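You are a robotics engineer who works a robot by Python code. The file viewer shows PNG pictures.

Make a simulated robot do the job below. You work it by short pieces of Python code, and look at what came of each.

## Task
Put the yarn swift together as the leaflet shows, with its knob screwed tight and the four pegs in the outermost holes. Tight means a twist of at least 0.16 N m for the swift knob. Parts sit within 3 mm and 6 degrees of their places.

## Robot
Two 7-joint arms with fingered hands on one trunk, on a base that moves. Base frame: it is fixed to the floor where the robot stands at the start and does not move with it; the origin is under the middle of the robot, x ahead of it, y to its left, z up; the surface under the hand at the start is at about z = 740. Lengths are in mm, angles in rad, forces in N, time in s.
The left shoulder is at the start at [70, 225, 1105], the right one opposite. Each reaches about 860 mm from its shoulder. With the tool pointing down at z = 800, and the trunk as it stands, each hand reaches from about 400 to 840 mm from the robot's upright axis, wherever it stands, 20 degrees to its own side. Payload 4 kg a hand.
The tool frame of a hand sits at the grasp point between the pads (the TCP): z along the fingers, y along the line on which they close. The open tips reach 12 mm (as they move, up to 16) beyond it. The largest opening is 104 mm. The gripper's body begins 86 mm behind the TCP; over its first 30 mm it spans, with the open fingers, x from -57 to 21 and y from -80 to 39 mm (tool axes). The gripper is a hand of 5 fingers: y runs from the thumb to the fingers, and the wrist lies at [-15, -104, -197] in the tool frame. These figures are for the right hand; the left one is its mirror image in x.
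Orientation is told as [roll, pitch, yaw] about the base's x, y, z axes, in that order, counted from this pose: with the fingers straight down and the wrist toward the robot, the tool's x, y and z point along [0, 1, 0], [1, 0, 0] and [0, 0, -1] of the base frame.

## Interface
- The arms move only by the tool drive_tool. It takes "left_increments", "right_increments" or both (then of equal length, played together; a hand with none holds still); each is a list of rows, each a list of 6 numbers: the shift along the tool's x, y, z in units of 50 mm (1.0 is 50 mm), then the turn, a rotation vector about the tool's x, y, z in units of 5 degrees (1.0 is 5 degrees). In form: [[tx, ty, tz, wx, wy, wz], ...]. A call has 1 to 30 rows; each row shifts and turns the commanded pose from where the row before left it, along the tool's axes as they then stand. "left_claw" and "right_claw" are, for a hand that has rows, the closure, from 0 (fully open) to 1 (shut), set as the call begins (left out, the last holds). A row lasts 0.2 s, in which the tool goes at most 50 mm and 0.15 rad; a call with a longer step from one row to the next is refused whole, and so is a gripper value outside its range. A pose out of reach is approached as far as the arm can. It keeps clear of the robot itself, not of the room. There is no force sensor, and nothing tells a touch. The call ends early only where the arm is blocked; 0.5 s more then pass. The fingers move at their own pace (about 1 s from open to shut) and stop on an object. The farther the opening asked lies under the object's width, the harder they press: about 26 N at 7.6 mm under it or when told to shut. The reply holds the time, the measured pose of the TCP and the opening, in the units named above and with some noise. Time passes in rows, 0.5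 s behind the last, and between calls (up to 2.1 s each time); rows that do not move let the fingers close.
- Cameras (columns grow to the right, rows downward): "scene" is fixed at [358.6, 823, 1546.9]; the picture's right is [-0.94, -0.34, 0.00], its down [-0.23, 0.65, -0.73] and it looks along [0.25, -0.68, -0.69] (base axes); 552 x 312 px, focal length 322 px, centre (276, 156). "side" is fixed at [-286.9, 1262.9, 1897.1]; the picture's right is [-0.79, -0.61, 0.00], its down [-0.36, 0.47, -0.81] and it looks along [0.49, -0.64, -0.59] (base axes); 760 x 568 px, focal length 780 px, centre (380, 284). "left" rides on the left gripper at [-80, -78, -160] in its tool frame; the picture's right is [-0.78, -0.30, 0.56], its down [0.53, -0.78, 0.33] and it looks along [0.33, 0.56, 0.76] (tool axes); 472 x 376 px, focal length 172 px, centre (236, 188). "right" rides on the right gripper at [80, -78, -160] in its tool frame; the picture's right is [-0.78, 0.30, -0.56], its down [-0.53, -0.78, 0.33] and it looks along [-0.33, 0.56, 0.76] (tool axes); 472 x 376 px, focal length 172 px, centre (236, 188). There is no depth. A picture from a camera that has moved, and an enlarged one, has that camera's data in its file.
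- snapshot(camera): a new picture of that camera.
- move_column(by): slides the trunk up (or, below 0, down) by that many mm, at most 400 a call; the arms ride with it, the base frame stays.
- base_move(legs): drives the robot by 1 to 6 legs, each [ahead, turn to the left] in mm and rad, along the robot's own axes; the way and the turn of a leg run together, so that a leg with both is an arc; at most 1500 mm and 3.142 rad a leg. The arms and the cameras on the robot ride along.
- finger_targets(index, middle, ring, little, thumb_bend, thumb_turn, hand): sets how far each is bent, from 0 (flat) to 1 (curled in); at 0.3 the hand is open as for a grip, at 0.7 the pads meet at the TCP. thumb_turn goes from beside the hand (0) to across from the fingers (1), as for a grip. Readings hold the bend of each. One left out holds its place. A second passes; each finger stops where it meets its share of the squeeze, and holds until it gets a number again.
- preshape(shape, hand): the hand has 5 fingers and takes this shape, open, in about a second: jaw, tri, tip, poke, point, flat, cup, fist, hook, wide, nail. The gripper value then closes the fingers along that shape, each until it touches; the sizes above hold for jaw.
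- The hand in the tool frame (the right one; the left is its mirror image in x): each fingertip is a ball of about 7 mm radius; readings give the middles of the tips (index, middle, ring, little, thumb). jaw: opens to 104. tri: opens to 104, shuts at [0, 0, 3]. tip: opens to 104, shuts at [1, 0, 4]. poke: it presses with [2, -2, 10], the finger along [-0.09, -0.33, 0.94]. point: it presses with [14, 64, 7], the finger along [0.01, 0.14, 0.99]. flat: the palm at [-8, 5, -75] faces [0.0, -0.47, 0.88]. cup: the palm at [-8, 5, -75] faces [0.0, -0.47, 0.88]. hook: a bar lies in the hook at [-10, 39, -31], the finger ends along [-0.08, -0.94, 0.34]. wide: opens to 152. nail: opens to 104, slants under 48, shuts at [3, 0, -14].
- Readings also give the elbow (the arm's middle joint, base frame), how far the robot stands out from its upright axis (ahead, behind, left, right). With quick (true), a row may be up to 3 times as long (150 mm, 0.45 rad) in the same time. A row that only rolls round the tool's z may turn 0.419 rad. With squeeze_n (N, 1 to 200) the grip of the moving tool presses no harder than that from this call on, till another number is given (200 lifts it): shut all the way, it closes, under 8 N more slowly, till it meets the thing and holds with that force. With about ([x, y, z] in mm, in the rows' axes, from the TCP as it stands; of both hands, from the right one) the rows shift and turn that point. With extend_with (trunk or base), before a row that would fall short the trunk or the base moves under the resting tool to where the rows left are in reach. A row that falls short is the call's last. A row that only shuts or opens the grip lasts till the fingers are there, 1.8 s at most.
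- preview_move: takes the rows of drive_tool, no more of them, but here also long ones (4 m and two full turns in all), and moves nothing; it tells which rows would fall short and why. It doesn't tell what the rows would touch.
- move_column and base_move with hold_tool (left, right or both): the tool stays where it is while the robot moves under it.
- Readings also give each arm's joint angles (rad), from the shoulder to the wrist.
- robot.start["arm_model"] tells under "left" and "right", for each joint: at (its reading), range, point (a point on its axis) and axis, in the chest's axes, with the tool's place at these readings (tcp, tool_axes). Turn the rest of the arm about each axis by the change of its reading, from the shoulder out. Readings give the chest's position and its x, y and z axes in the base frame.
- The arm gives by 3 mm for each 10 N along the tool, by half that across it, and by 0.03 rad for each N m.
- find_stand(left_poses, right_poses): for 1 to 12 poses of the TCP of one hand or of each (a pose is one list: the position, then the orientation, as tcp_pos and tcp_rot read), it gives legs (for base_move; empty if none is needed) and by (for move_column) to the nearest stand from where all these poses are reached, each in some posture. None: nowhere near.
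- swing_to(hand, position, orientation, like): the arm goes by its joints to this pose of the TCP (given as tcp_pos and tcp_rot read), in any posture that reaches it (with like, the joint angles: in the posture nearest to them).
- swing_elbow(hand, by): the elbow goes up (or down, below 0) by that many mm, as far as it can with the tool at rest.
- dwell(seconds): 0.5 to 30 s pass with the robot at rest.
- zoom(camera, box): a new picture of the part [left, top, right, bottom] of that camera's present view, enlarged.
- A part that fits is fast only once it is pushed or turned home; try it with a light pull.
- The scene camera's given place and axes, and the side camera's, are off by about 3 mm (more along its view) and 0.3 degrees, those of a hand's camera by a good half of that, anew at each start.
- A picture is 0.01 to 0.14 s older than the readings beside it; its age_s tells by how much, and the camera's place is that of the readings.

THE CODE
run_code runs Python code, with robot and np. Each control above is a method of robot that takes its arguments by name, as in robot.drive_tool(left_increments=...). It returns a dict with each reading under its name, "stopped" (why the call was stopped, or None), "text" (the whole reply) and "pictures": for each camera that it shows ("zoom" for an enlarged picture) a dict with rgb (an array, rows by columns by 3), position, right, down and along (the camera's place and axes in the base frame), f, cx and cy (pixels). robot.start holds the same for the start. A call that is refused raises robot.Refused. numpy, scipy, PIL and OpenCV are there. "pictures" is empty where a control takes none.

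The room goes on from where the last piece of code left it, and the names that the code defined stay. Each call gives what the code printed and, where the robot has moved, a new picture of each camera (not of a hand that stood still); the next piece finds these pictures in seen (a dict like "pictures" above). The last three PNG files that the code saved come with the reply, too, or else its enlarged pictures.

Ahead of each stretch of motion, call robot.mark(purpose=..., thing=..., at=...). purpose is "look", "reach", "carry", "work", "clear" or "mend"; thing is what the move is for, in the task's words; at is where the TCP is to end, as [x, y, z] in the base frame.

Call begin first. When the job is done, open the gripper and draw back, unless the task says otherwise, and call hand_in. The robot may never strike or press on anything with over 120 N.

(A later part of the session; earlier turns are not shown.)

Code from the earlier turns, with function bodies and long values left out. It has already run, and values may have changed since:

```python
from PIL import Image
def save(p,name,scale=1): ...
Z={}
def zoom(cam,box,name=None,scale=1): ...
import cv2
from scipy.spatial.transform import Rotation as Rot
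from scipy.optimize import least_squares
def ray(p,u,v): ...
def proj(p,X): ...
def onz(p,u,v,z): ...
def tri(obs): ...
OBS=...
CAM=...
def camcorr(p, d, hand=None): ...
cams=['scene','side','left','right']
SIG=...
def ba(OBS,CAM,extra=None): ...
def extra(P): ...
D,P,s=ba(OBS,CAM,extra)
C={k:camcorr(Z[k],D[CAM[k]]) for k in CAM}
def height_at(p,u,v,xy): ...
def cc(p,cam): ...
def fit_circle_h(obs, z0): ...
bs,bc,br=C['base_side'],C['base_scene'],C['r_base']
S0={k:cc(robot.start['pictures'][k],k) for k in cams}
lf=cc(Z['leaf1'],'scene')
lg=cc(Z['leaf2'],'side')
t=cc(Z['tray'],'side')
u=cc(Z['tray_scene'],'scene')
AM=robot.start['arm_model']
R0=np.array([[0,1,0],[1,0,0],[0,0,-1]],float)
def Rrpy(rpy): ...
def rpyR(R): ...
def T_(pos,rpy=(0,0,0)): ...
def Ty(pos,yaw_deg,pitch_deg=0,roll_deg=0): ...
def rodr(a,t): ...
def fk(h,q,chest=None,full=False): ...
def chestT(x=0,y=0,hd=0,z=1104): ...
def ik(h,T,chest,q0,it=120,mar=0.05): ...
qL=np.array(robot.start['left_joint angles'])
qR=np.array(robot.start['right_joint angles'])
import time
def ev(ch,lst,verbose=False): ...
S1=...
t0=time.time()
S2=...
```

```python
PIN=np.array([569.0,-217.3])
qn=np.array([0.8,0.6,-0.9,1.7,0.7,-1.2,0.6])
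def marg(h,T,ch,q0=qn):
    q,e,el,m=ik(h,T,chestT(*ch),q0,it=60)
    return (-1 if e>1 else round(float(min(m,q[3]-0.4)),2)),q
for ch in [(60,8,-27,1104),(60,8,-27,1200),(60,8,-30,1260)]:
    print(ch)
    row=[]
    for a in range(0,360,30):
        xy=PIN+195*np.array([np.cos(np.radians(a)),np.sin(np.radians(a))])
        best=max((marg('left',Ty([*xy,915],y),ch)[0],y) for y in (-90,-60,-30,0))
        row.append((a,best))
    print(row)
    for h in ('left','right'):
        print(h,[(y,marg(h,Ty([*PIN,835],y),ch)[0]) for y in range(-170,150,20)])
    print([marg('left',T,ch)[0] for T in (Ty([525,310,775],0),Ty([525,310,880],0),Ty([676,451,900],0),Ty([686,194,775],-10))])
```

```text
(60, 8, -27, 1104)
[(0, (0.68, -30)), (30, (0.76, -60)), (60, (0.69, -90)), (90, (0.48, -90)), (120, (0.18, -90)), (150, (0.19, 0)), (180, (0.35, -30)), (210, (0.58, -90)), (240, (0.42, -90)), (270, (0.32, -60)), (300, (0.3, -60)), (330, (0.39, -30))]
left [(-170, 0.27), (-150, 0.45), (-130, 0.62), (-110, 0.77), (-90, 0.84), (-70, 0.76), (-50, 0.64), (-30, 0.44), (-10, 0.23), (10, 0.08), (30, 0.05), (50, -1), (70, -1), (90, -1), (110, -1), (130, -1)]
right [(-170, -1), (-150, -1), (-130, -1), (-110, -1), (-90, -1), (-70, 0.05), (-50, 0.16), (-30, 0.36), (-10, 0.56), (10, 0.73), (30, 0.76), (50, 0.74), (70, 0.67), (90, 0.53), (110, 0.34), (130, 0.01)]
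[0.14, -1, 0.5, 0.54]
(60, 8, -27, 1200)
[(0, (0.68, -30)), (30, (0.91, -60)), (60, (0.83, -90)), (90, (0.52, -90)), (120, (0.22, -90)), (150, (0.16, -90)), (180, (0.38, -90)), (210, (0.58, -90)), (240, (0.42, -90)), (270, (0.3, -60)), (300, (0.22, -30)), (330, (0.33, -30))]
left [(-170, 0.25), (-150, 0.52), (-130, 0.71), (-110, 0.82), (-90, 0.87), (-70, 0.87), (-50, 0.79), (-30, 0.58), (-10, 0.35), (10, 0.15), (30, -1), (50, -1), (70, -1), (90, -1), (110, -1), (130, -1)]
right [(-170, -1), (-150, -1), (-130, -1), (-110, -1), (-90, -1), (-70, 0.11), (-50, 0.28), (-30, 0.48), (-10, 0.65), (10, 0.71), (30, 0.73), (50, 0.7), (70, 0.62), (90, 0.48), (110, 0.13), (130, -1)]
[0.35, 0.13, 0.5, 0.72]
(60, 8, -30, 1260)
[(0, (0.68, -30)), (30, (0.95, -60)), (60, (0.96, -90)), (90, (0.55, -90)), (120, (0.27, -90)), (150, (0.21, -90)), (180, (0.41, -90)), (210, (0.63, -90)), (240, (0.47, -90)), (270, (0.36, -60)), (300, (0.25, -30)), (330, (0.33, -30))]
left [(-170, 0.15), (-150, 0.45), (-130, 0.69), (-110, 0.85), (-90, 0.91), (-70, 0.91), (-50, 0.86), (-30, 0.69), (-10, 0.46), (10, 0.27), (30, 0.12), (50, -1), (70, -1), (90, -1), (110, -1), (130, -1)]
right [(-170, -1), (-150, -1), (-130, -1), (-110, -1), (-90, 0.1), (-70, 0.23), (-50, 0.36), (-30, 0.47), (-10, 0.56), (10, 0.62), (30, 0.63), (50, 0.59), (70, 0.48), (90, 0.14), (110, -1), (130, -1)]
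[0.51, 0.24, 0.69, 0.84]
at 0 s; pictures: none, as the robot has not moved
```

```python
from scipy.spatial.transform import Slerp
ST=dict(robot.start)
def upd(r):
    for k,v in r.items():
        if k not in('pictures','text'): ST[k]=v
    return r
def cur(h): return T_(ST[h+'_tcp_pos'],ST[h+'_tcp_rot'])
def show(hs=('left','right')):
    print('t',ST['t'],'stopped',ST.get('stopped'))
    for h in hs:
        print(h,ST[h+'_tcp_pos'],np.degrees(ST[h+'_tcp_rot']).round(2),'open',ST[h+'_opening'],'q',ST[h+'_joint angles'])
def dense(Ts,blend=30):
    # polyline of poses with rounded corners
    P=np.array([T[:3,3] for T in Ts]);R=Rot.from_matrix([T[:3,:3] for T in Ts])
    L=[max(np.linalg.norm(P[i+1]-P[i]),333*(R[i+1]*R[i].inv()).magnitude(),1e-3) for i in range(len(Ts)-1)]
    S=np.r_[0,np.cumsum(L)];sl=Slerp(S,R)
    if np.isscalar(blend): blend=[blend]*(len(Ts)-2)
    def lin(s):
        s=min(max(s,0),S[-1]);return np.array([np.interp(s,S,P[:,k]) for k in range(3)]),sl(s)
    def f(s):
        for i in range(1,len(Ts)-1):
            b=min(blend[i-1],L[i-1]/2,L[i]/2)
            if b>0 and abs(s-S[i])<b:
                u=(s-S[i]+b)/(2*b);(p0,r0),(p1,r1),(p2,r2)=lin(S[i]-b),lin(S[i]),lin(S[i]+b)
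                p=(1-u)**2*p0+2*u*(1-u)*p1+u*u*p2
                rv=(1-u)**2*(r0*r1.inv()).as_rotvec()+u*u*(r2*r1.inv()).as_rotvec()
                return p,Rot.from_rotvec(rv)*r1
        return lin(s)
    return f,S[-1]
def profile(L,v=42,v0=12,v1=8,acc=14,n=None):
    ss=np.linspace(0,L,400)
    vv=np.minimum(v,np.minimum(np.sqrt(v0**2+2*acc*ss*0.5),np.sqrt(v1**2+2*acc*(L-ss)*0.5)))
    tt=np.r_[0,np.cumsum(np.diff(ss)/(0.5*(vv[1:]+vv[:-1])))]
    N=n or max(1,int(np.ceil(tt[-1]-1e-6)))
    return np.interp(np.linspace(0,tt[-1],N+1),tt,ss)
def path(T0,wps,blend=30,n=None,**kw):
    f,L=dense([T0]+list(wps),blend);out=[]
    for s in profile(L,n=n,**kw):
        p,r=f(s);T=np.eye(4);T[:3,:3]=r.as_matrix();T[:3,3]=p;out.append(T)
    return out
def rows_of(Ts):
    rows=[]
    for A,B in zip(Ts[:-1],Ts[1:]):
        d=np.linalg.inv(A)@B
        rows.append([float(x) for x in np.r_[d[:3,3]/50,np.degrees(Rot.from_matrix(d[:3,:3]).as_rotvec())/5]])
    return rows
def pad(rows,n,front=False):
    z=[[0.]*6]*(n-len(rows)); return z+rows if front else rows+z
def drive(left=None,right=None,**kw):
    a={}
    n=max(len(left or []),len(right or []))
    if left is not None:a['left_increments']=pad(left,n)
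    if right is not None:a['right_increments']=pad(right,n)
    r=upd(robot.drive_tool(**a,**kw))
    if r['stopped']: print('STOPPED',r['stopped'])
    return r
def preview(left=None,right=None):
    a={}
    n=max(len(left or []),len(right or []))
    if left is not None:a['left_increments']=pad(left,n)
    if right is not None:a['right_increments']=pad(right,n)
    print(n,'rows:',robot.preview_move(**a)['text'])
ch1=(60,9,18,1104)
print(ev(ch1,[('right','pickB',Ty([614,235,775],0)),('right','aboveB',Ty([614,235,860],0)),('right','mid',Ty([600,100,880],45)),('right','wait',Ty([650,-20,870],110)),('left','washer',Ty([594,232,765],0)),('left','washer',Ty([594,232,765],15))],True))
print(robot.find_stand(left_poses=[[594,232,765,0,0,0]],right_poses=[[614,235,775,0,0,0],[614,235,860,0,0,0]])['text'])
```

```text
right pickB [ 1.04  0.03 -1.25  1.33  0.34 -1.63  1.43] 0.0 [468. -86. 943.] 0.38
  right aboveB [ 1.32  0.07 -1.38  1.41  0.64 -1.69  1.53] 0.0 [ 503.  -89. 1024.] 0.31
  right mid [ 1.15  0.65 -1.13  1.94  0.9  -1.34  0.7 ] 0.0 [ 494. -282. 1000.] 0.57
  right wait [ 1.15  0.8  -1.02  1.43  1.81 -1.45 -1.07] 0.0 [ 480. -326. 1014.] 0.56
  left washer [ 0.9   0.45 -1.11  1.69  0.55 -1.26  0.76] 0.0 [250. 440. 920.] 0.75
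  left washer [ 0.91  0.39 -1.14  1.69  0.42 -1.42  1.05] 0.0 [261. 426. 918.] 0.59
[np.float64(0.38), np.float64(0.31), np.float64(0.57), np.float64(0.56), np.float64(0.75), np.float64(0.59)]
legs: [[0.0, 0.464], [167.7, 0.0], [0.0, -0.464]]
by: 0.0
at 0 s; pictures: scene, side
```

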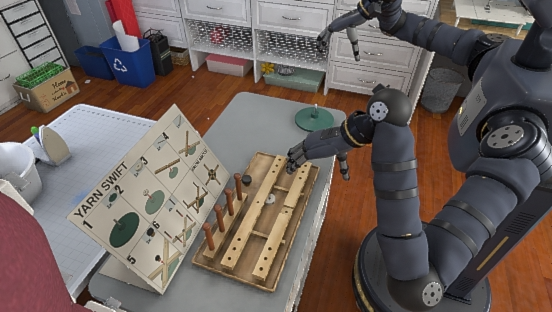

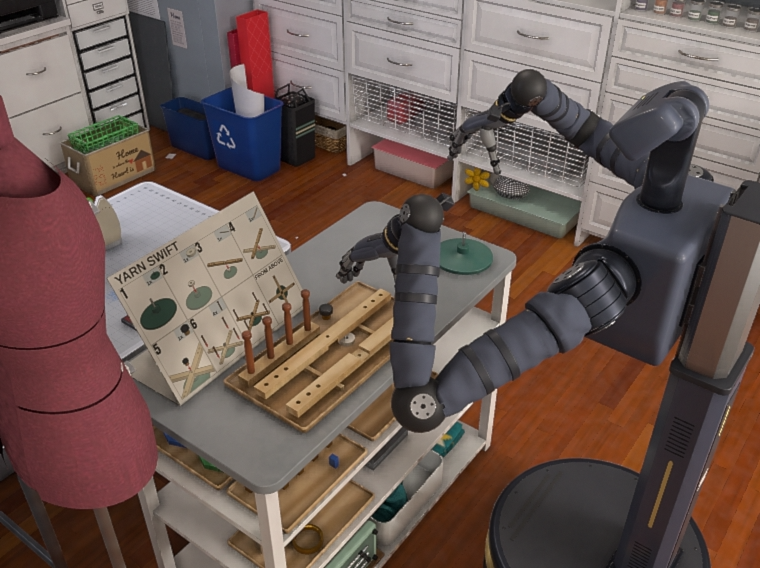

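```python
robot.mark(purpose='reach',thing='upper arm of the swift',at=[614,235,775])
r=upd(robot.base_move(legs=[[60,0.314]]))
print(r['text'])
Ts=path(cur('right'),[Ty([614,235,900],0),Ty([614,235,775],0)],blend=50)
preview(right=rows_of(Ts))
```

```text
t: 2.0
left_tcp_pos: [375.2, 451.4, 1025.9]
left_tcp_rot: [0.0, -0.001, 0.32]
left_opening: 103.5
left_shape: jaw
left_bend: [0.3, 0.3, 0.3, 0.3, 0.3, 0.97]
left_fingertips: [[-6.3, 58.7, 3.3], [10.6, 58.7, 3.6], [27.6, 60.1, -0.3], [43.5, 57.2, -19.9], [-0.5, -59.2, 1.8]]
left_joint angles: [0.773, 0.958, -0.065, 2.26, 1.124, -2.005, 0.651]
left_elbow: [109.6, 546.7, 980.3]
right_tcp_pos: [566.3, 61.3, 1087.0]
right_tcp_rot: [-0.001, 0.0, 0.318]
right_opening: 103.1
right_shape: jaw
right_bend: [0.3, 0.3, 0.3, 0.3, 0.3, 0.97]
right_fingertips: [[5.8, 58.2, 2.6], [-11.0, 58.8, 4.2], [-27.6, 59.6, 0.2], [-42.6, 57.2, -19.0], [0.3, -58.3, 2.0]]
right_joint angles: [1.538, 0.531, -0.913, 1.99, 1.108, -2.011, 1.159]
right_elbow: [521.6, -235.5, 1105.5]
trunk travel left (down, up): [-600.0, 340.0]
robot x, y, heading: [56.4, 12.2, 0.317]
stands out: [573.0, 270.0, 575.0, 455.0]
chest position: [59.5, 8.6, 1105.2]
chest axes: [[0.9496, 0.3136, 0.0001], [-0.3136, 0.9496, 0.0003], [0.0, -0.0003, 1.0]]
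13 rows: every row is in reach
right fingertips at the last pose, as now bent (base frame): [[671.0, 241.0, 772.0], [672.0, 224.0, 771.0], [672.0, 207.0, 775.0], [670.0, 192.0, 794.0], [554.0, 235.0, 774.0]]
at 2 s; pictures: scene, right, left, side
```

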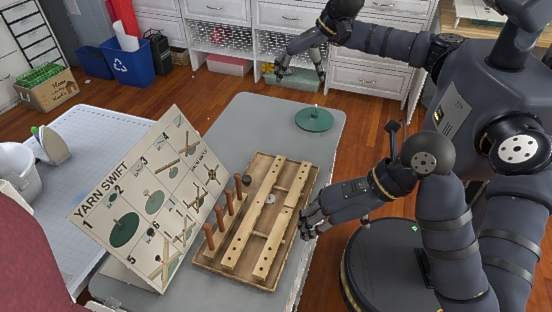

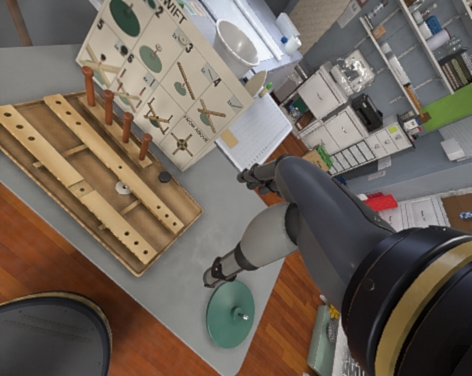

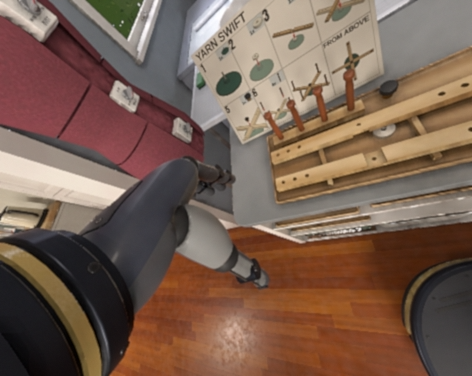

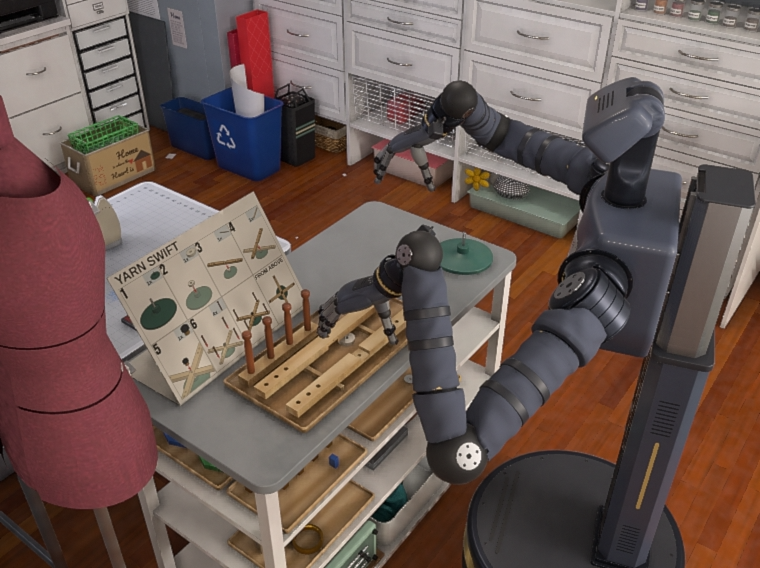

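```python
from scipy.ndimage import map_coordinates,gaussian_filter
SZ={'scene':(552,312),'side':(760,568),'left':(472,376),'right':(472,376)}
LAST=dict(seen)
def campic(cam):
    if cam in('scene','side'): return robot.start['pictures'][cam]
    s=-1 if cam=='left' else 1
    T=cur(cam);R=T[:3,:3]
    return dict(position=T[:3,3]+R@np.array([80*s,-78,-160]),right=R@np.array([-0.7763,0.2960*s,-0.5566*s]),down=R@np.array([-0.5344*s,-0.7770,0.3327]),along=R@np.array([-0.3340*s,0.5556,0.7614]),f=172,cx=236,cy=188)
def zat(cam,X,mag=6,name=None,scale=1):
    u,v=proj(campic(cam),np.array(X,float));W,H=SZ[cam];w,h=W/mag/2,H/mag/2
    u=min(max(u,w),W-w);v=min(max(v,h),H-h)
    p=robot.zoom(camera=cam,box=[float(u-w),float(v-h),float(u+w),float(v+h)])['pictures']['zoom']
    q=camcorr(p,D[cam]);q['raw']=p;q['cam']=cam
    if name: Z[name]=p;C[name]=q
    return q
def circ(c,r,n=(0,0,1),N=48,a0=0,a1=360):
    n=np.array(n,float);n/=np.linalg.norm(n);e1=np.cross([0,1,0],n);e1/=np.linalg.norm(e1);e2=np.cross(n,e1)
    a=np.radians(np.linspace(a0,a1,N,endpoint=False));return np.array(c)+r*(np.outer(np.cos(a),e1)+np.outer(np.sin(a),e2))
def edges_along(p,uv,nrm,w=5,pol=0,sig=0.8):
    im=gaussian_filter(np.asarray(p['rgb'],float),(sig,sig,0));t=np.arange(-w,w+.01,0.25)
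    out=[];st=[]
    for a,n in zip(uv,nrm):
        pts=a+np.outer(t,n)
        if pts[:,0].min()<1 or pts[:,1].min()<1 or pts[:,0].max()>im.shape[1]-2 or pts[:,1].max()>im.shape[0]-2: out.append([np.nan]*2);st.append(0);continue
        v=np.stack([map_coordinates(im[...,c],[pts[:,1]-.5,pts[:,0]-.5],order=1) for c in range(3)],1)
        g=np.gradient(v,axis=0)*4
        s=np.linalg.norm(g,axis=1) if pol==0 else pol*g.sum(1)/1.73
        s=gaussian_filter(s,2);i=int(np.argmax(s))
        if i in(0,len(t)-1): out.append([np.nan]*2);st.append(0);continue
        out.append(pts[i]);st.append(s[i])
    return np.array(out),np.array(st)
def circ_edges(p,c,r,n=(0,0,1),w=5,pol=0,N=48,a0=0,a1=360,thr=3):
    X=circ(c,r,n,N,a0,a1);uv=proj(p,X);tg=proj(p,X+0.01*np.cross(n,X-np.array(c)))-uv
    nr=np.stack([tg[:,1],-tg[:,0]],1);nr/=np.linalg.norm(nr,axis=1)[:,None]
    nr*=np.sign(((uv-proj(p,np.array(c,float)))*nr).sum(1))[:,None]
    e,s=edges_along(p,uv,nr,w,pol);return e[s>thr]
def onplane(p,uv,c,n):
    uv=np.atleast_2d(uv);d=np.array(p['along'])+np.outer((uv[:,0]-p['cx'])/p['f'],p['right'])+np.outer((uv[:,1]-p['cy'])/p['f'],p['down'])
    o=np.array(p['position']);return o+d*(((np.array(c)-o)@n)/(d@n))[:,None]
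def fit_hole(p,c,r,n=(0,0,1),w=7,pol=1,a0=0,a1=360,freer=True):
    c=np.array(c,float);n=np.array(n,float);e1=np.cross([0,1,0],n);e1/=np.linalg.norm(e1);e2=np.cross(n,e1)
    for ww in (w,3,2.5):
        e=circ_edges(p,c,r,n,ww,pol,a0=a0,a1=a1)
        if len(e)<10: return None
        X=onplane(p,e,c,n)-c;x=np.stack([X@e1,X@e2],1)
        s=least_squares(lambda k:np.linalg.norm(x-k[:2],axis=1)-(k[2] if freer else r),[0,0,r],loss='cauchy',f_scale=0.2)
        c=c+s.x[0]*e1+s.x[1]*e2;r=s.x[2] if freer else r
    return c,r,float(np.median(np.abs(s.fun))),len(e)
def over(p,curves=(),pts=(),name='o.png',scale=2,crop=None):
    im=cv2.resize(np.asarray(p['rgb']).astype(np.uint8),None,fx=scale,fy=scale,interpolation=cv2.INTER_CUBIC)
    cols=[(0,255,0),(255,0,0),(0,200,255),(255,255,0),(255,0,255)]
    for i,cv in enumerate(curves):
        for u,v in np.atleast_2d(proj(p,cv)): cv2.circle(im,(int(u*scale),int(v*scale)),1,cols[i%5],-1)
    for X in pts:
        u,v=proj(p,np.array(X,float));cv2.drawMarker(im,(int(u*scale),int(v*scale)),(255,0,255),cv2.MARKER_CROSS,12,1)
    if crop: im=im[crop[1]*scale:crop[3]*scale,crop[0]*scale:crop[2]*scale]
    if name: Image.fromarray(im).save(name)
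    return im
for k in ['s1','s2','c1','c2','l1','l2','r1','r2','l3']:
    for n in OBS[k]:
        if n in('K',):continue
        f=fit_hole(C[k],P[n],4.5 if n[1:]=='C' else 5.2)
        if f: print(k,n,(f[0]-P[n])[:2],round(f[1],2),round(f[2],2),f[3])
a=zat('right',P['W'],5,'r4');b=zat('right',[*PIN,790],5,'r5');c=zat('scene',[*PIN,790],6,'c5')
over(a,[circ(P['W'],19),circ(P['BC'],4.5),circ(P['AC'],4.5)],name='a.png');over(b,[circ([*PIN,782.2],15),circ([*PIN,823],4),circ([*PIN,754.8],79)],name='b.png');over(c,[circ([*PIN,782.2],15),circ([*PIN,823],4),circ([*PIN,754.8],79)],name='c.png')
```

```text
s1 BL3 [-0.27  0.08] 5.02 0.01 48
s1 BL2 [-0.37  0.12] 5.02 0.0 48
s1 BL1 [-0.28  0.05] 5.03 0.0 48
s1 BC [-0.27  0.12] 4.21 0.0 48
s1 AL3 [-0.15  0.1 ] 5.04 0.0 48
s1 AL2 [-0.21  0.09] 5.02 0.01 48
s1 AL1 [-0.16  0.05] 5.04 0.0 48
s1 W [-0.08  0.45] 5.07 0.02 27
s2 BR3 [-0.24  0.02] 5.01 0.0 48
s2 BR2 [-0.27  0.11] 5.01 0.0 48
s2 BR1 [-0.17  0.11] 5.01 0.0 48
s2 BC [-0.22  0.12] 4.22 0.0 48
s2 AC [-0.13  0.07] 4.23 0.0 48
s2 W [-0.8   1.13] 4.25 0.1 43
c1 BL3 [-0.24  0.17] 4.96 0.0 48
c1 BL2 [-0.32  0.2 ] 4.95 0.0 48
c1 BL1 [-0.19  0.09] 4.95 0.01 48
c1 AL3 [-0.16  0.15] 4.97 0.0 48
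c1 AL2 [-0.15  0.11] 4.95 0.01 48
c1 AL1 [-0.17  0.08] 4.96 0.0 48
c2 BR1 [-0.04  0.01] 4.96 0.0 48
c2 BC [-0.2   0.06] 4.19 0.0 48
c2 AC [-0.18  0.06] 4.19 0.0 48
c2 AR1 [-0.25  0.05] 4.94 0.0 48
c2 AR2 [-0.12 -0.02] 4.94 0.0 48
c2 W [-0.49  0.72] 4.27 0.12 43
l1 BC [-0.25  0.01] 4.03 0.0 48
l1 BR1 [-0.1   0.16] 4.85 0.0 48
l1 BR2 [-0.23  0.19] 4.83 0.0 48
l1 BR3 [-0.23  0.18] 4.84 0.0 48
l1 AC [-0.17  0.09] 4.03 0.0 48
l1 AR1 [-0.28  0.14] 4.9 0.0 48
l1 W [-0.56  0.25] 4.19 0.16 46
l2 BR3 [-0.22  0.18] 4.92 0.01 48
l2 BR2 [-0.21  0.16] 4.9 0.01 48
l2 AR3 [-0.08  0.04] 4.96 0.0 48
l2 AR2 [-0.16  0.11] 4.95 0.0 48
l2 AR1 [-0.28  0.09] 4.95 0.0 48
r1 BC [-0.19 -0.23] 4.2 0.0 48
r1 BR1 [-0.1  -0.11] 4.95 0.01 48
r1 W [-0.42 -0.66] 4.29 0.03 41
r2 BR1 [-0.04 -0.11] 4.97 0.0 48
r2 BR2 [-0.13 -0.1 ] 4.98 0.0 48
r2 BR3 [-0.14 -0.15] 4.95 0.0 48
r2 AR1 [-0.2  -0.05] 5.01 0.0 48
r2 AR2 [-0.06 -0.08] 5.01 0.01 48
r2 AR3 [-0.04 -0.22] 5.0 0.0 48
l3 BL3 [-0.13  0.25] 4.7 0.01 48
l3 BL2 [-0.19  0.25] 4.69 0.0 48
l3 BL1 [-0.09  0.09] 4.7 0.01 48
l3 BC [-0.2   0.03] 4.02 0.0 48
l3 AC [-0.12  0.06] 4.01 0.0 48
l3 AL3 [-0.13  0.02] 4.76 0.0 48
l3 AL2 [-0.16 -0.06] 4.78 0.0 48
l3 AL1 [-0.17 -0.12] 4.83 0.0 48
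l3 W [-0.62  0.11] 4.02 0.19 45
at 2 s; pictures: a.png, b.png, c.png
```

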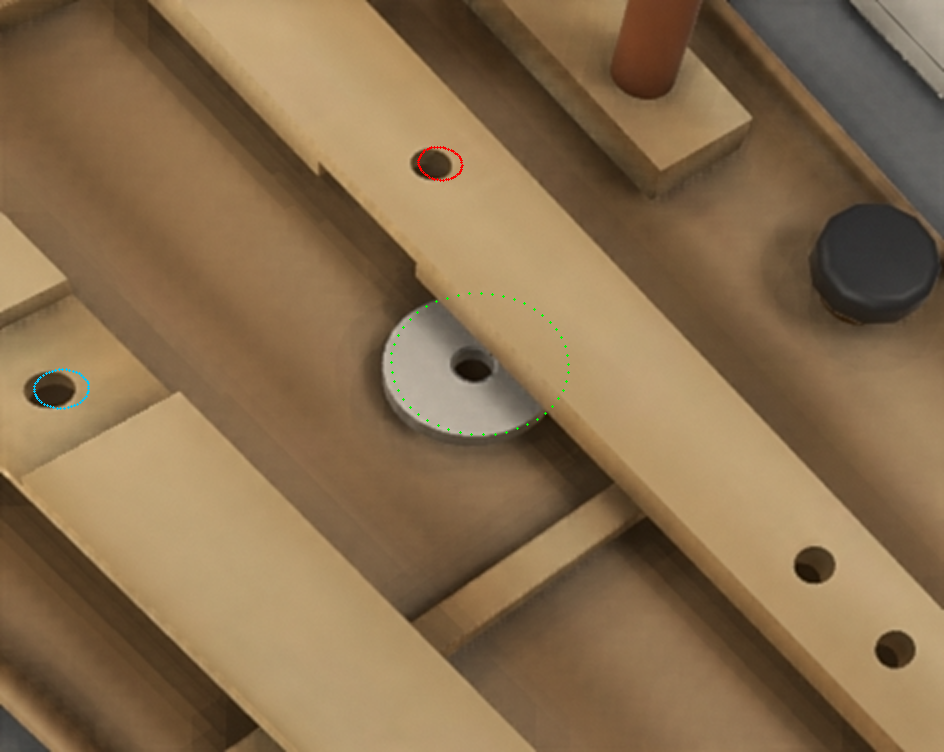

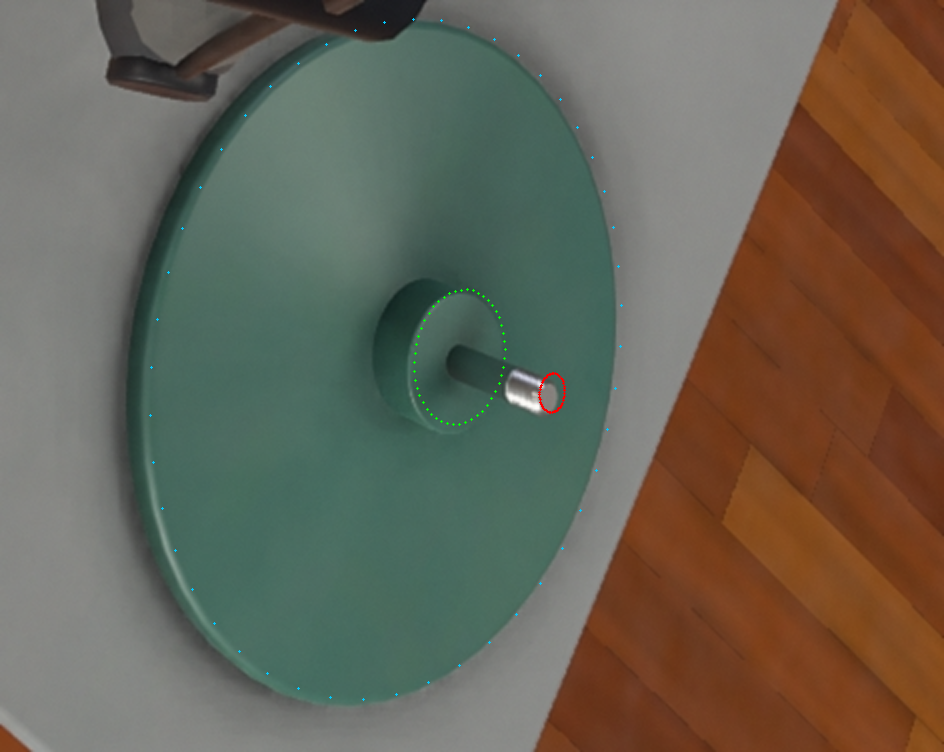

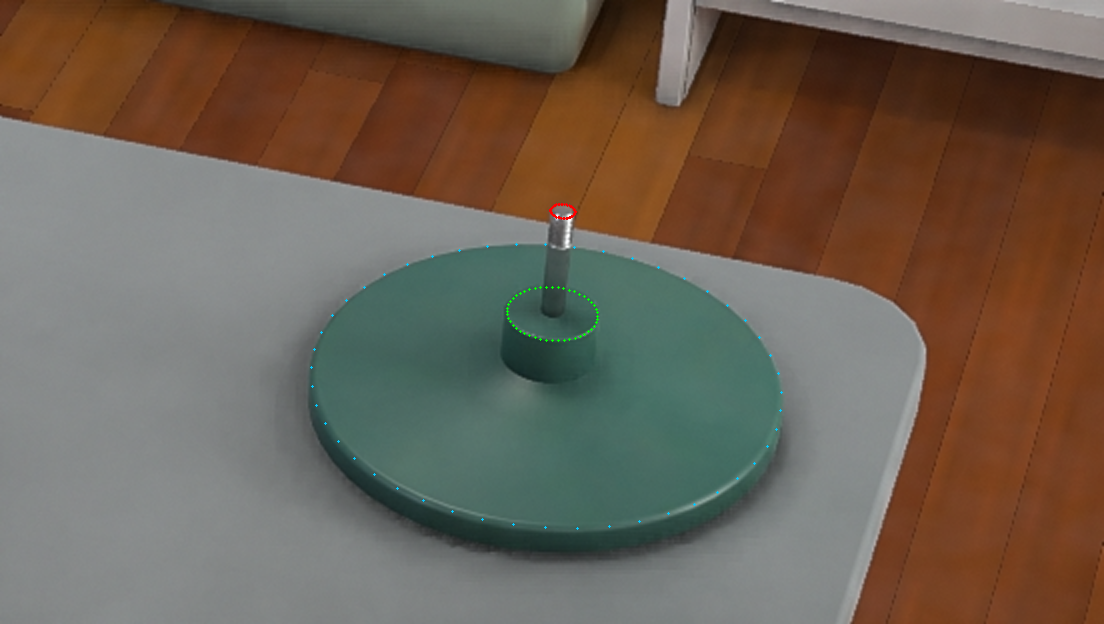

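```python
OB=[]
def add_holes(q,stop,pts,w=8):
    k=0
    for n in pts:
        u,v=proj(q,P[n]);H,W=q['rgb'].shape[:2]
        if not(15<u<W-15 and 15<v<H-15): continue
        r0=4.2 if n[1:]=='C' else 5.0
        f=fit_hole(q,P[n],r0,w=w)
        if f and f[3]>40 and f[2]<0.05 and abs(f[1]-r0)<0.45:
            OB.append(dict(p={a:b for a,b in q['raw'].items() if a!='rgb'},cam=q['cam'],stop=stop,n=n,uv=proj(q,f[0]),s=0.25));k+=1
    return k
HOLES=[n for n in P if n[0] in 'AB']
for k in CAM:
    C[k]['raw']=Z[k];C[k]['cam']=CAM[k]
    add_holes(C[k],0,[n for n in OBS[k] if n in HOLES])
    for n in OBS[k]:
        if n in('PT','PB','K'): OB.append(dict(p=Z[k],cam=CAM[k],stop=0,n=n,uv=np.array(OBS[k][n])+.5,s=2))
OB.append(dict(p=Z['r5'],cam='right',stop=1,n='PT',uv=np.array([548.5,397])/2+.25,s=1))
OB.append(dict(p=Z['c5'],cam='scene',stop=1,n='PT',uv=np.array([562,212])/2+.25,s=1))
for cam in('left','right'):
    for X in (P['BL2'],P['AL2'],P['AC'],P['BC'],P['BR2'],P['AR2']):
        print(add_holes(zat(cam,X,5),1,HOLES,w=9),end=' ')
def ba2():
    global D,DS
    names=sorted({o['n'] for o in OB});stops=sorted({(o['cam'],o['stop']) for o in OB if o['cam'] in('left','right')})
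    ns=len(stops);SS=np.array([.4,.4,.4,.001,.001,.001])
    x0=np.concatenate([D[c]/SIG[c] for c in cams]+[np.zeros(6*ns)]+[P[n] for n in names])
    def un(x): return {c:x[6*i:6*i+6]*SIG[c] for i,c in enumerate(cams)},{s:x[24+6*i:30+6*i]*SS for i,s in enumerate(stops)},{n:x[24+6*ns+3*i:27+6*ns+3*i] for i,n in enumerate(names)}
    pk={}
    for o in OB: pk.setdefault((o['cam'],o['stop'],float(o['p']['cx']),float(o['p']['cy'])),[]).append(o)
    def f(x):
        Dd,Ds,Pp=un(x);r=list(x[:24+6*ns])
        for (cam,st,_,_),os_ in pk.items():
            q=camcorr(os_[0]['p'],Dd[cam]+Ds.get((cam,st),0))
            for o in os_: r+=list((proj(q,Pp[o['n']])-o['uv'])/o['s'])
        return np.array(r+extra(Pp))
    s=least_squares(f,x0,loss='soft_l1',f_scale=2);D,DS,Pp=un(s.x);P.update(Pp)
    print('cost',round(s.cost,1),len(s.fun))
    for c in cams: print(c,D[c][:3],np.degrees(D[c][3:]))
    for k,v in DS.items(): print(k,v[:3],np.degrees(v[3:]))
ba2()
for n in ('AC','AL3','AR3','BC','BL3','BR3','PT','PB','K'): print(n,P[n])
robot.mark(purpose='reach',thing='upper arm of the swift',at=[614,235,775])
Ts=path(cur('right'),[Ty([610,235,920],0),Ty([613,235,830],0)],blend=45)
r=drive(right=rows_of(Ts),right_claw=0.45)
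show(['right']);print(ST['right_fingertips'],ST['chest position'])
```

```text
6 6 2 2 2 1 4 6 2 2 5 5 cost 8.2 273
scene [ 1.14 -0.11  5.8 ] [-0.24 -0.03 -0.04]
side [ 1.45  0.12 -1.75] [0.07 0.13 0.02]
left [-1.28 -0.62  0.8 ] [-0.02  0.18 -0.06]
right [1.   1.73 1.4 ] [-0.01 -0.01 -0.07]
('left', 0) [ 0.14 -0.01 -0.08] [-0.    0.01  0.02]
('left', 1) [-0.21 -0.02  0.1 ] [ 0.    0.01 -0.02]
('right', 0) [-0.15  0.02 -0.24] [-0.02 -0.05  0.01]
('right', 1) [0.21 0.07 0.28] [ 0.02  0.04 -0.02]
AC [524.8  270.26 768.04]
AL3 [526.79 464.82 777.08]
AR3 [522.84  75.67 777.09]
BC [614.09 272.17 777.09]
BL3 [614.55 466.74 777.08]
BR3 [613.67  77.6  777.09]
PT [ 569.48 -219.49  820.95]
PB [ 569.43 -219.51  781.21]
K [685.8  193.1  776.86]
t 4.8 stopped None
right [611.8, 233.9, 832.2] [-0.11  0.06  0.23] open 57.1 q [1.379, 0.096, -1.553, 1.412, 0.74, -1.583, 1.639]
[[6.0, 35.8, 4.5], [-11.2, 34.6, 3.9], [-26.5, 37.5, 0.4], [-41.6, 37.8, -11.7], [-0.1, -36.1, 2.5]] [59.6, 9.1, 1105.1]
at 5 s; pictures: scene, right, side, 040_zoom.png, 041_zoom.png, 042_zoom.png
```

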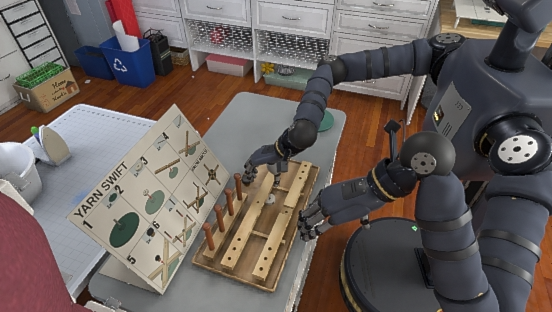

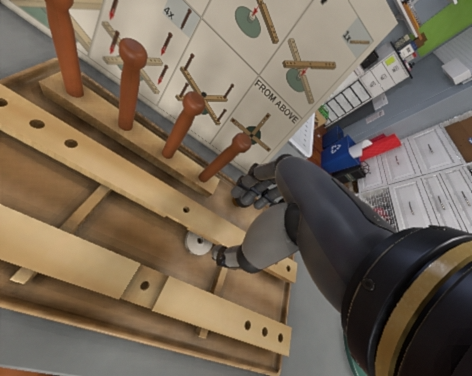

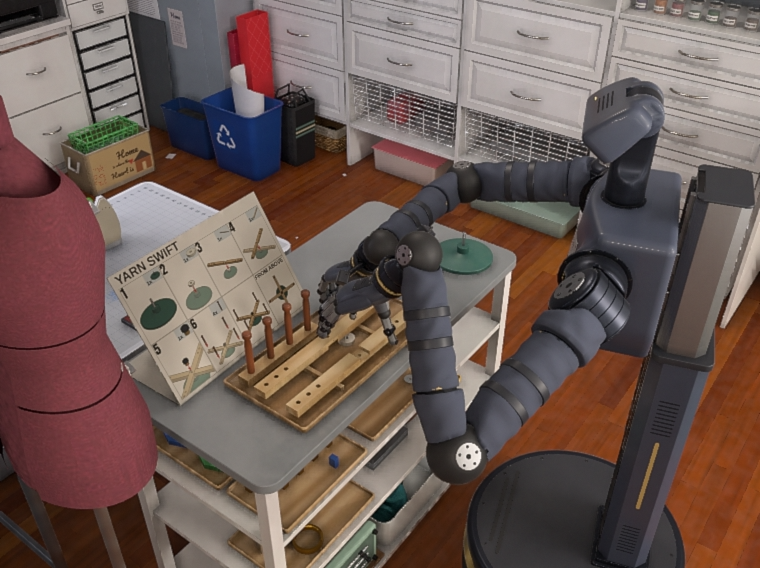

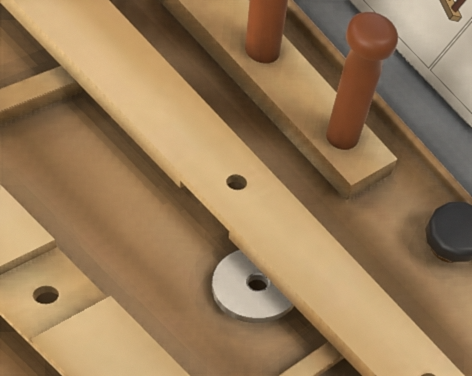

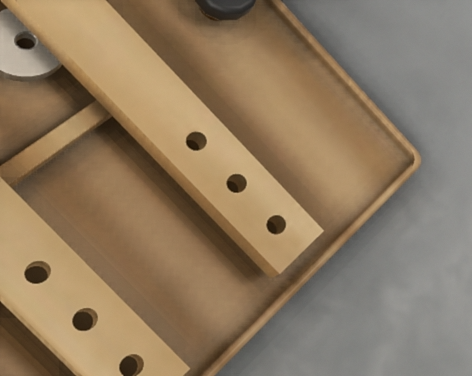

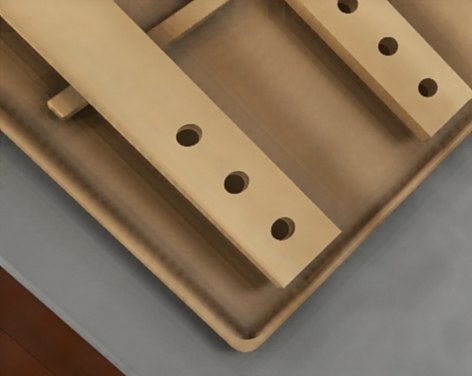

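```python
for X in (P['BL2'],P['AC'],P['BC'],P['BR3'],P['AR2']):
    print(add_holes(zat('right',X,4),2,HOLES,w=12),end=' ')
ba2()
for n in ('AC','AL3','AR3','BC','BL3','BR3','PT','PB','K'): print(n,P[n])
a=zat('right',P['W'],4,'r6');b=zat('scene',[620,240,840],4,'c6');c=zat('left',[620,240,830],3.5,'l6')
over(a,[circ(P['W'],19),circ(P['BC'],4.2),circ(P['AC'],4.2)],name='a.png');save(b,'b.png',2);save(c,'c.png',2)
```

```text
2 1 1 1 3 cost 9.7 295
scene [ 2.07 -0.12  6.68] [-0.23 -0.04 -0.07]
side [ 2.   -0.04  0.51] [ 0.07  0.13 -0.01]
left [-1.41 -0.26  0.41] [-0.03  0.19 -0.07]
right [0.65 1.24 0.78] [-0.05 -0.02 -0.13]
('left', 0) [ 0.11  0.04 -0.1 ] [-0.    0.01  0.01]
('left', 1) [-0.19 -0.05  0.11] [-0.    0.01 -0.02]
('right', 0) [-0.12  0.05 -0.32] [-0.02 -0.06  0.01]
('right', 1) [0.17 0.19 0.3 ] [0.02 0.03 0.  ]
('right', 2) [-0.01 -0.18  0.04] [-0.01  0.01 -0.03]
AC [523.92 270.33 769.06]
AL3 [525.84 464.53 778.06]
AR3 [522.04  76.09 778.03]
BC [613.05 272.27 778.06]
BL3 [613.43 466.47 778.03]
BR3 [612.71  78.04 778.08]
PT [ 568.8  -218.74  821.76]
PB [ 568.75 -218.76  782.08]
K [684.65 193.35 777.81]
at 5 s; pictures: a.png, b.png, c.png
```

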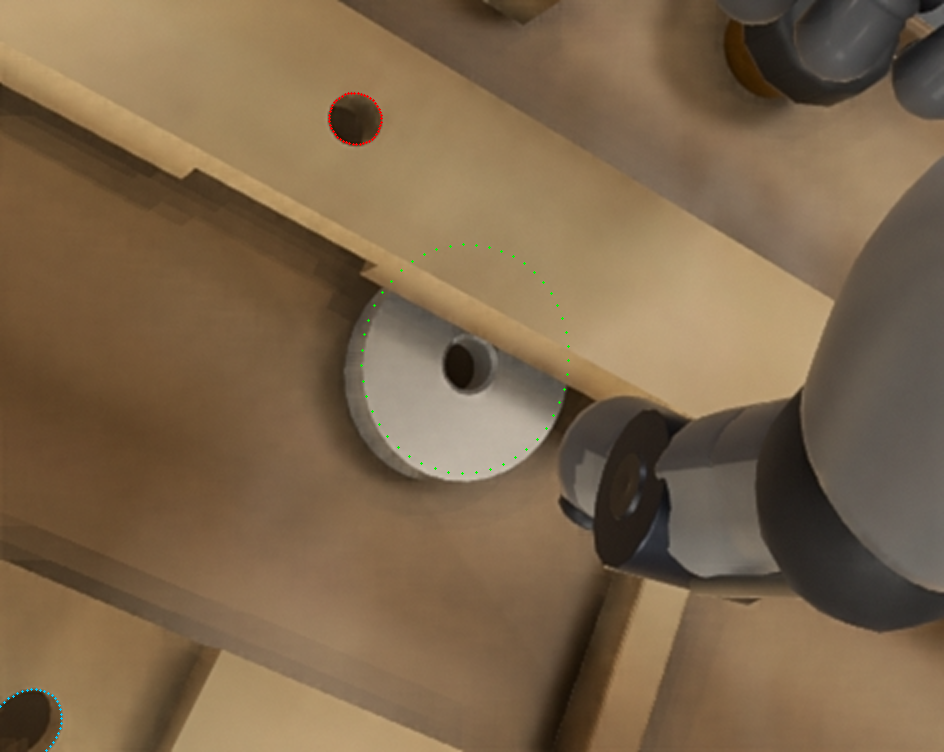

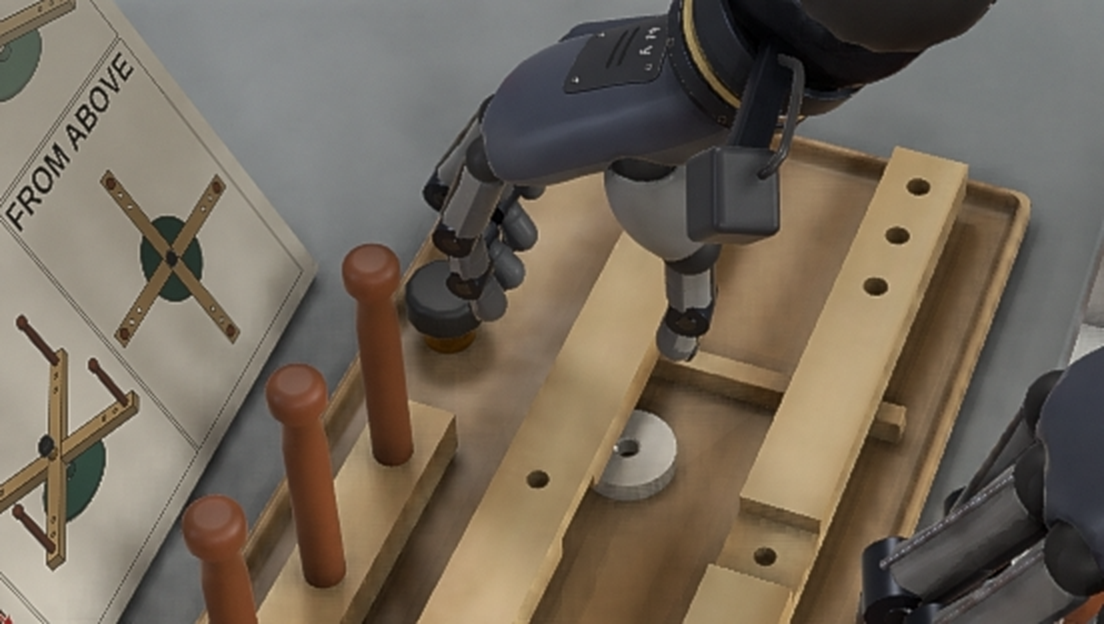

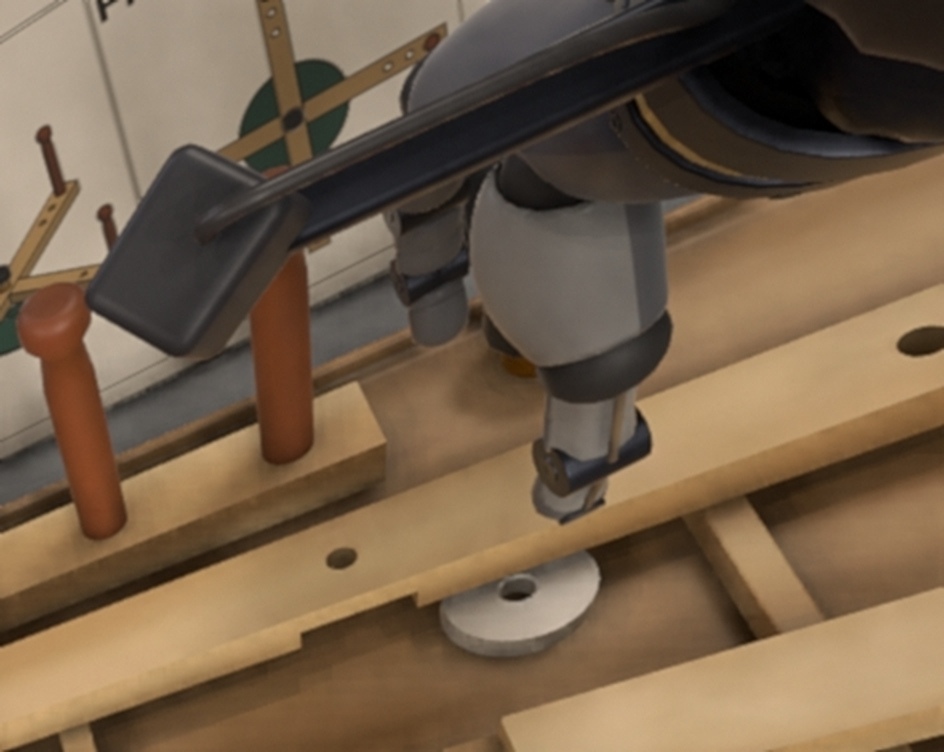

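```python
Ts=path(cur('right'),[Ty([613.2,234,774],0)],v=20,v1=5)
r=drive(right=rows_of(Ts))
show(['right'])
r=drive(right=[[0]*6],right_claw=1.0)
show(['right']);print(ST['right_fingertips'],ST['right_bend'])
a=zat('right',[613,245,775],3.5,'r7');b=zat('scene',[613,240,785],6,'c7')
over(a,[circ(P['BC'],4.2)],name='a.png');over(b,[circ(P['BC'],4.2)],name='b.png')
```

```text
t 5.9 stopped None
right [613.0, 235.4, 772.0] [ 0.   -0.34 -0.17] open 57.1 q [1.292, 0.073, -1.62, 1.339, 0.661, -1.492, 1.681]
t 7.8 stopped None
right [613.0, 235.2, 772.1] [ 0.   -0.34 -0.11] open 21.7 q [1.292, 0.073, -1.62, 1.339, 0.661, -1.492, 1.681]
[[6.0, 20.2, 4.4], [-11.2, 18.5, 3.9], [-27.0, 18.2, 1.1], [-43.2, 15.8, -11.4], [1.3, -21.7, 2.4]] [0.6, 0.61, 0.62, 0.66, 0.59, 1.0]
at 8 s; pictures: scene, right, side, a.png, b.png
```

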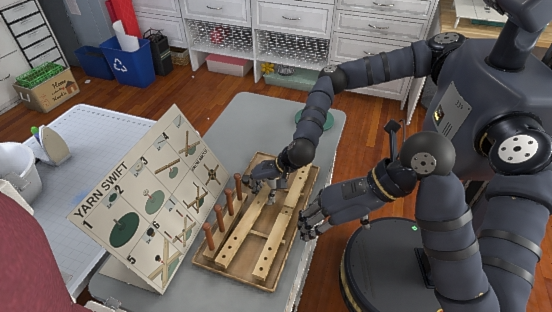

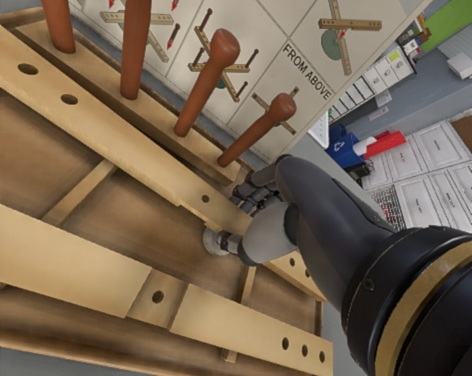

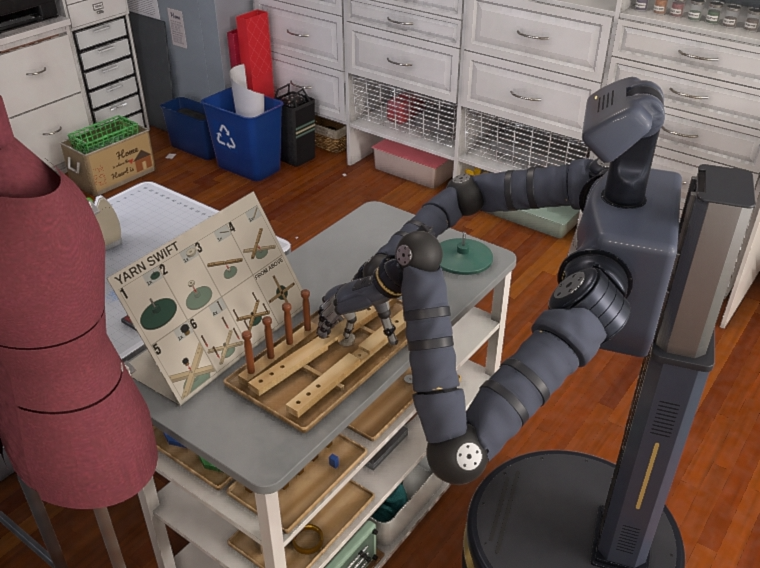

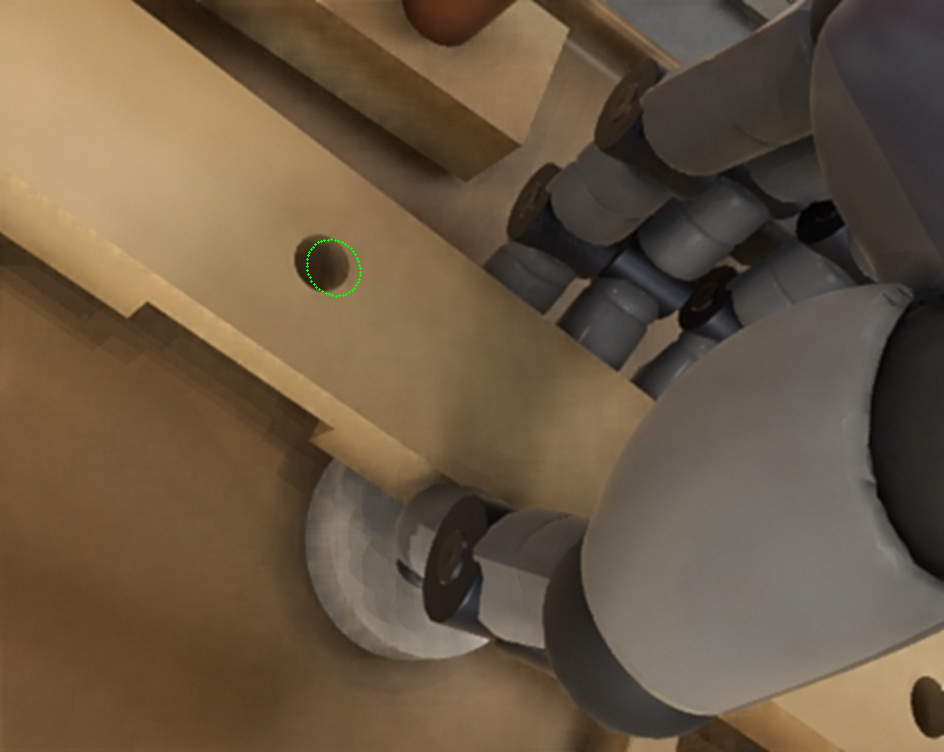

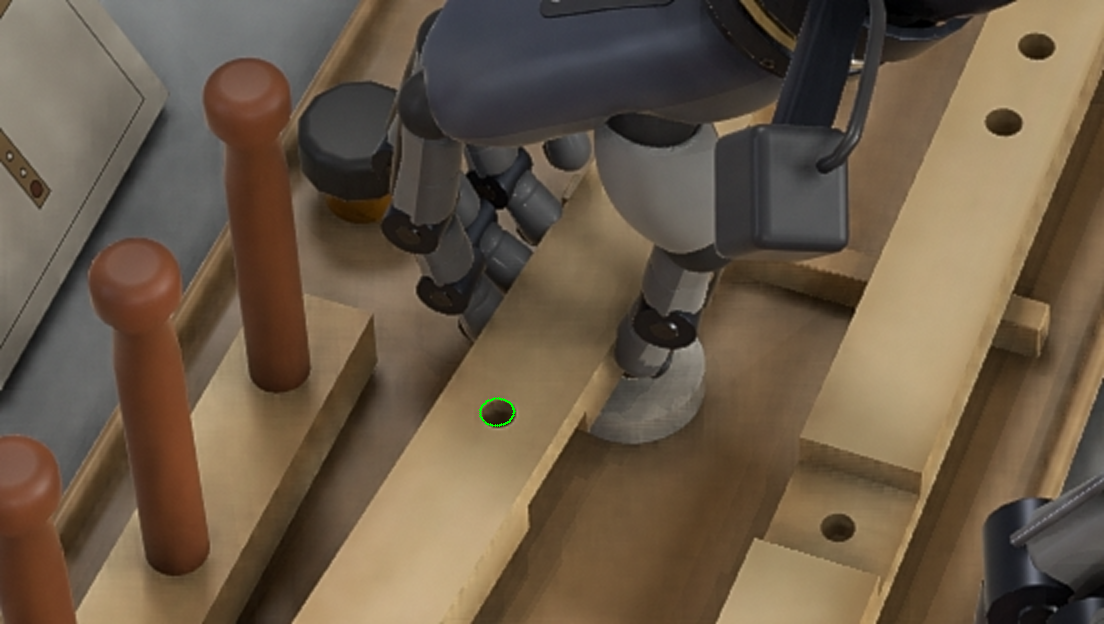

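```python
CMD={'right':Ty([613,235,830],0)@np.linalg.inv(T_([611.8,233.9,832.2],np.radians([-0.11,0.06,0.23])))@Ty([613.2,234,774],0),'left':cur('left')}
def go(left=None,right=None,blend=30,v=42,v0=12,v1=8,pv=False,delay=None,**kw):
    rows={};ends={}
    for h,w in(('left',left),('right',right)):
        if w is not None:
            Ts=path(CMD[h],w,blend=blend[h] if isinstance(blend,dict) else blend,v=v,v0=v0,v1=v1);rows[h]=rows_of(Ts);ends[h]=Ts[-1]
            if delay and h in delay: rows[h]=[[0.]*6]*delay[h]+rows[h]
    if pv: return preview(**rows)
    r=drive(**rows,**kw)
    if r['stopped']:
        for h in rows: CMD[h]=cur(h)
    else: CMD.update(ends)
    for h in rows:
        e=np.linalg.inv(CMD[h])@cur(h)
        print('t',ST['t'],h,ST[h+'_tcp_pos'],np.degrees(ST[h+'_tcp_rot']).round(2),'err',(cur(h)[:3,3]-CMD[h][:3,3]).round(1),'open',ST[h+'_opening'],'q',np.array(ST[h+'_joint angles']))
    return r
robot.mark(purpose='carry',thing='upper arm of the swift',at=[608,232,850])
go(right=[Ty([613,235,810],0),Ty([608,232,850],0)],v=22,v0=6)
print(ST['right_fingertips'])
a=zat('scene',[610,270,830],2.2,'c8');save(a,'a.png',2)
```

```text
t 9.4 right [608.0, 232.8, 849.5] [-0.11 -0.34 -0.17] err [ 0.   0.8 -0.5] open 21.7 q [ 1.41  0.1  -1.54  1.45  0.76 -1.63  1.65]
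[[5.2, 19.1, 4.3], [-10.1, 18.2, 4.2], [-26.5, 16.3, -0.3], [-43.2, 15.8, -11.4], [1.9, -21.6, 3.5]]
at 9 s; pictures: scene, right, side, a.png
```

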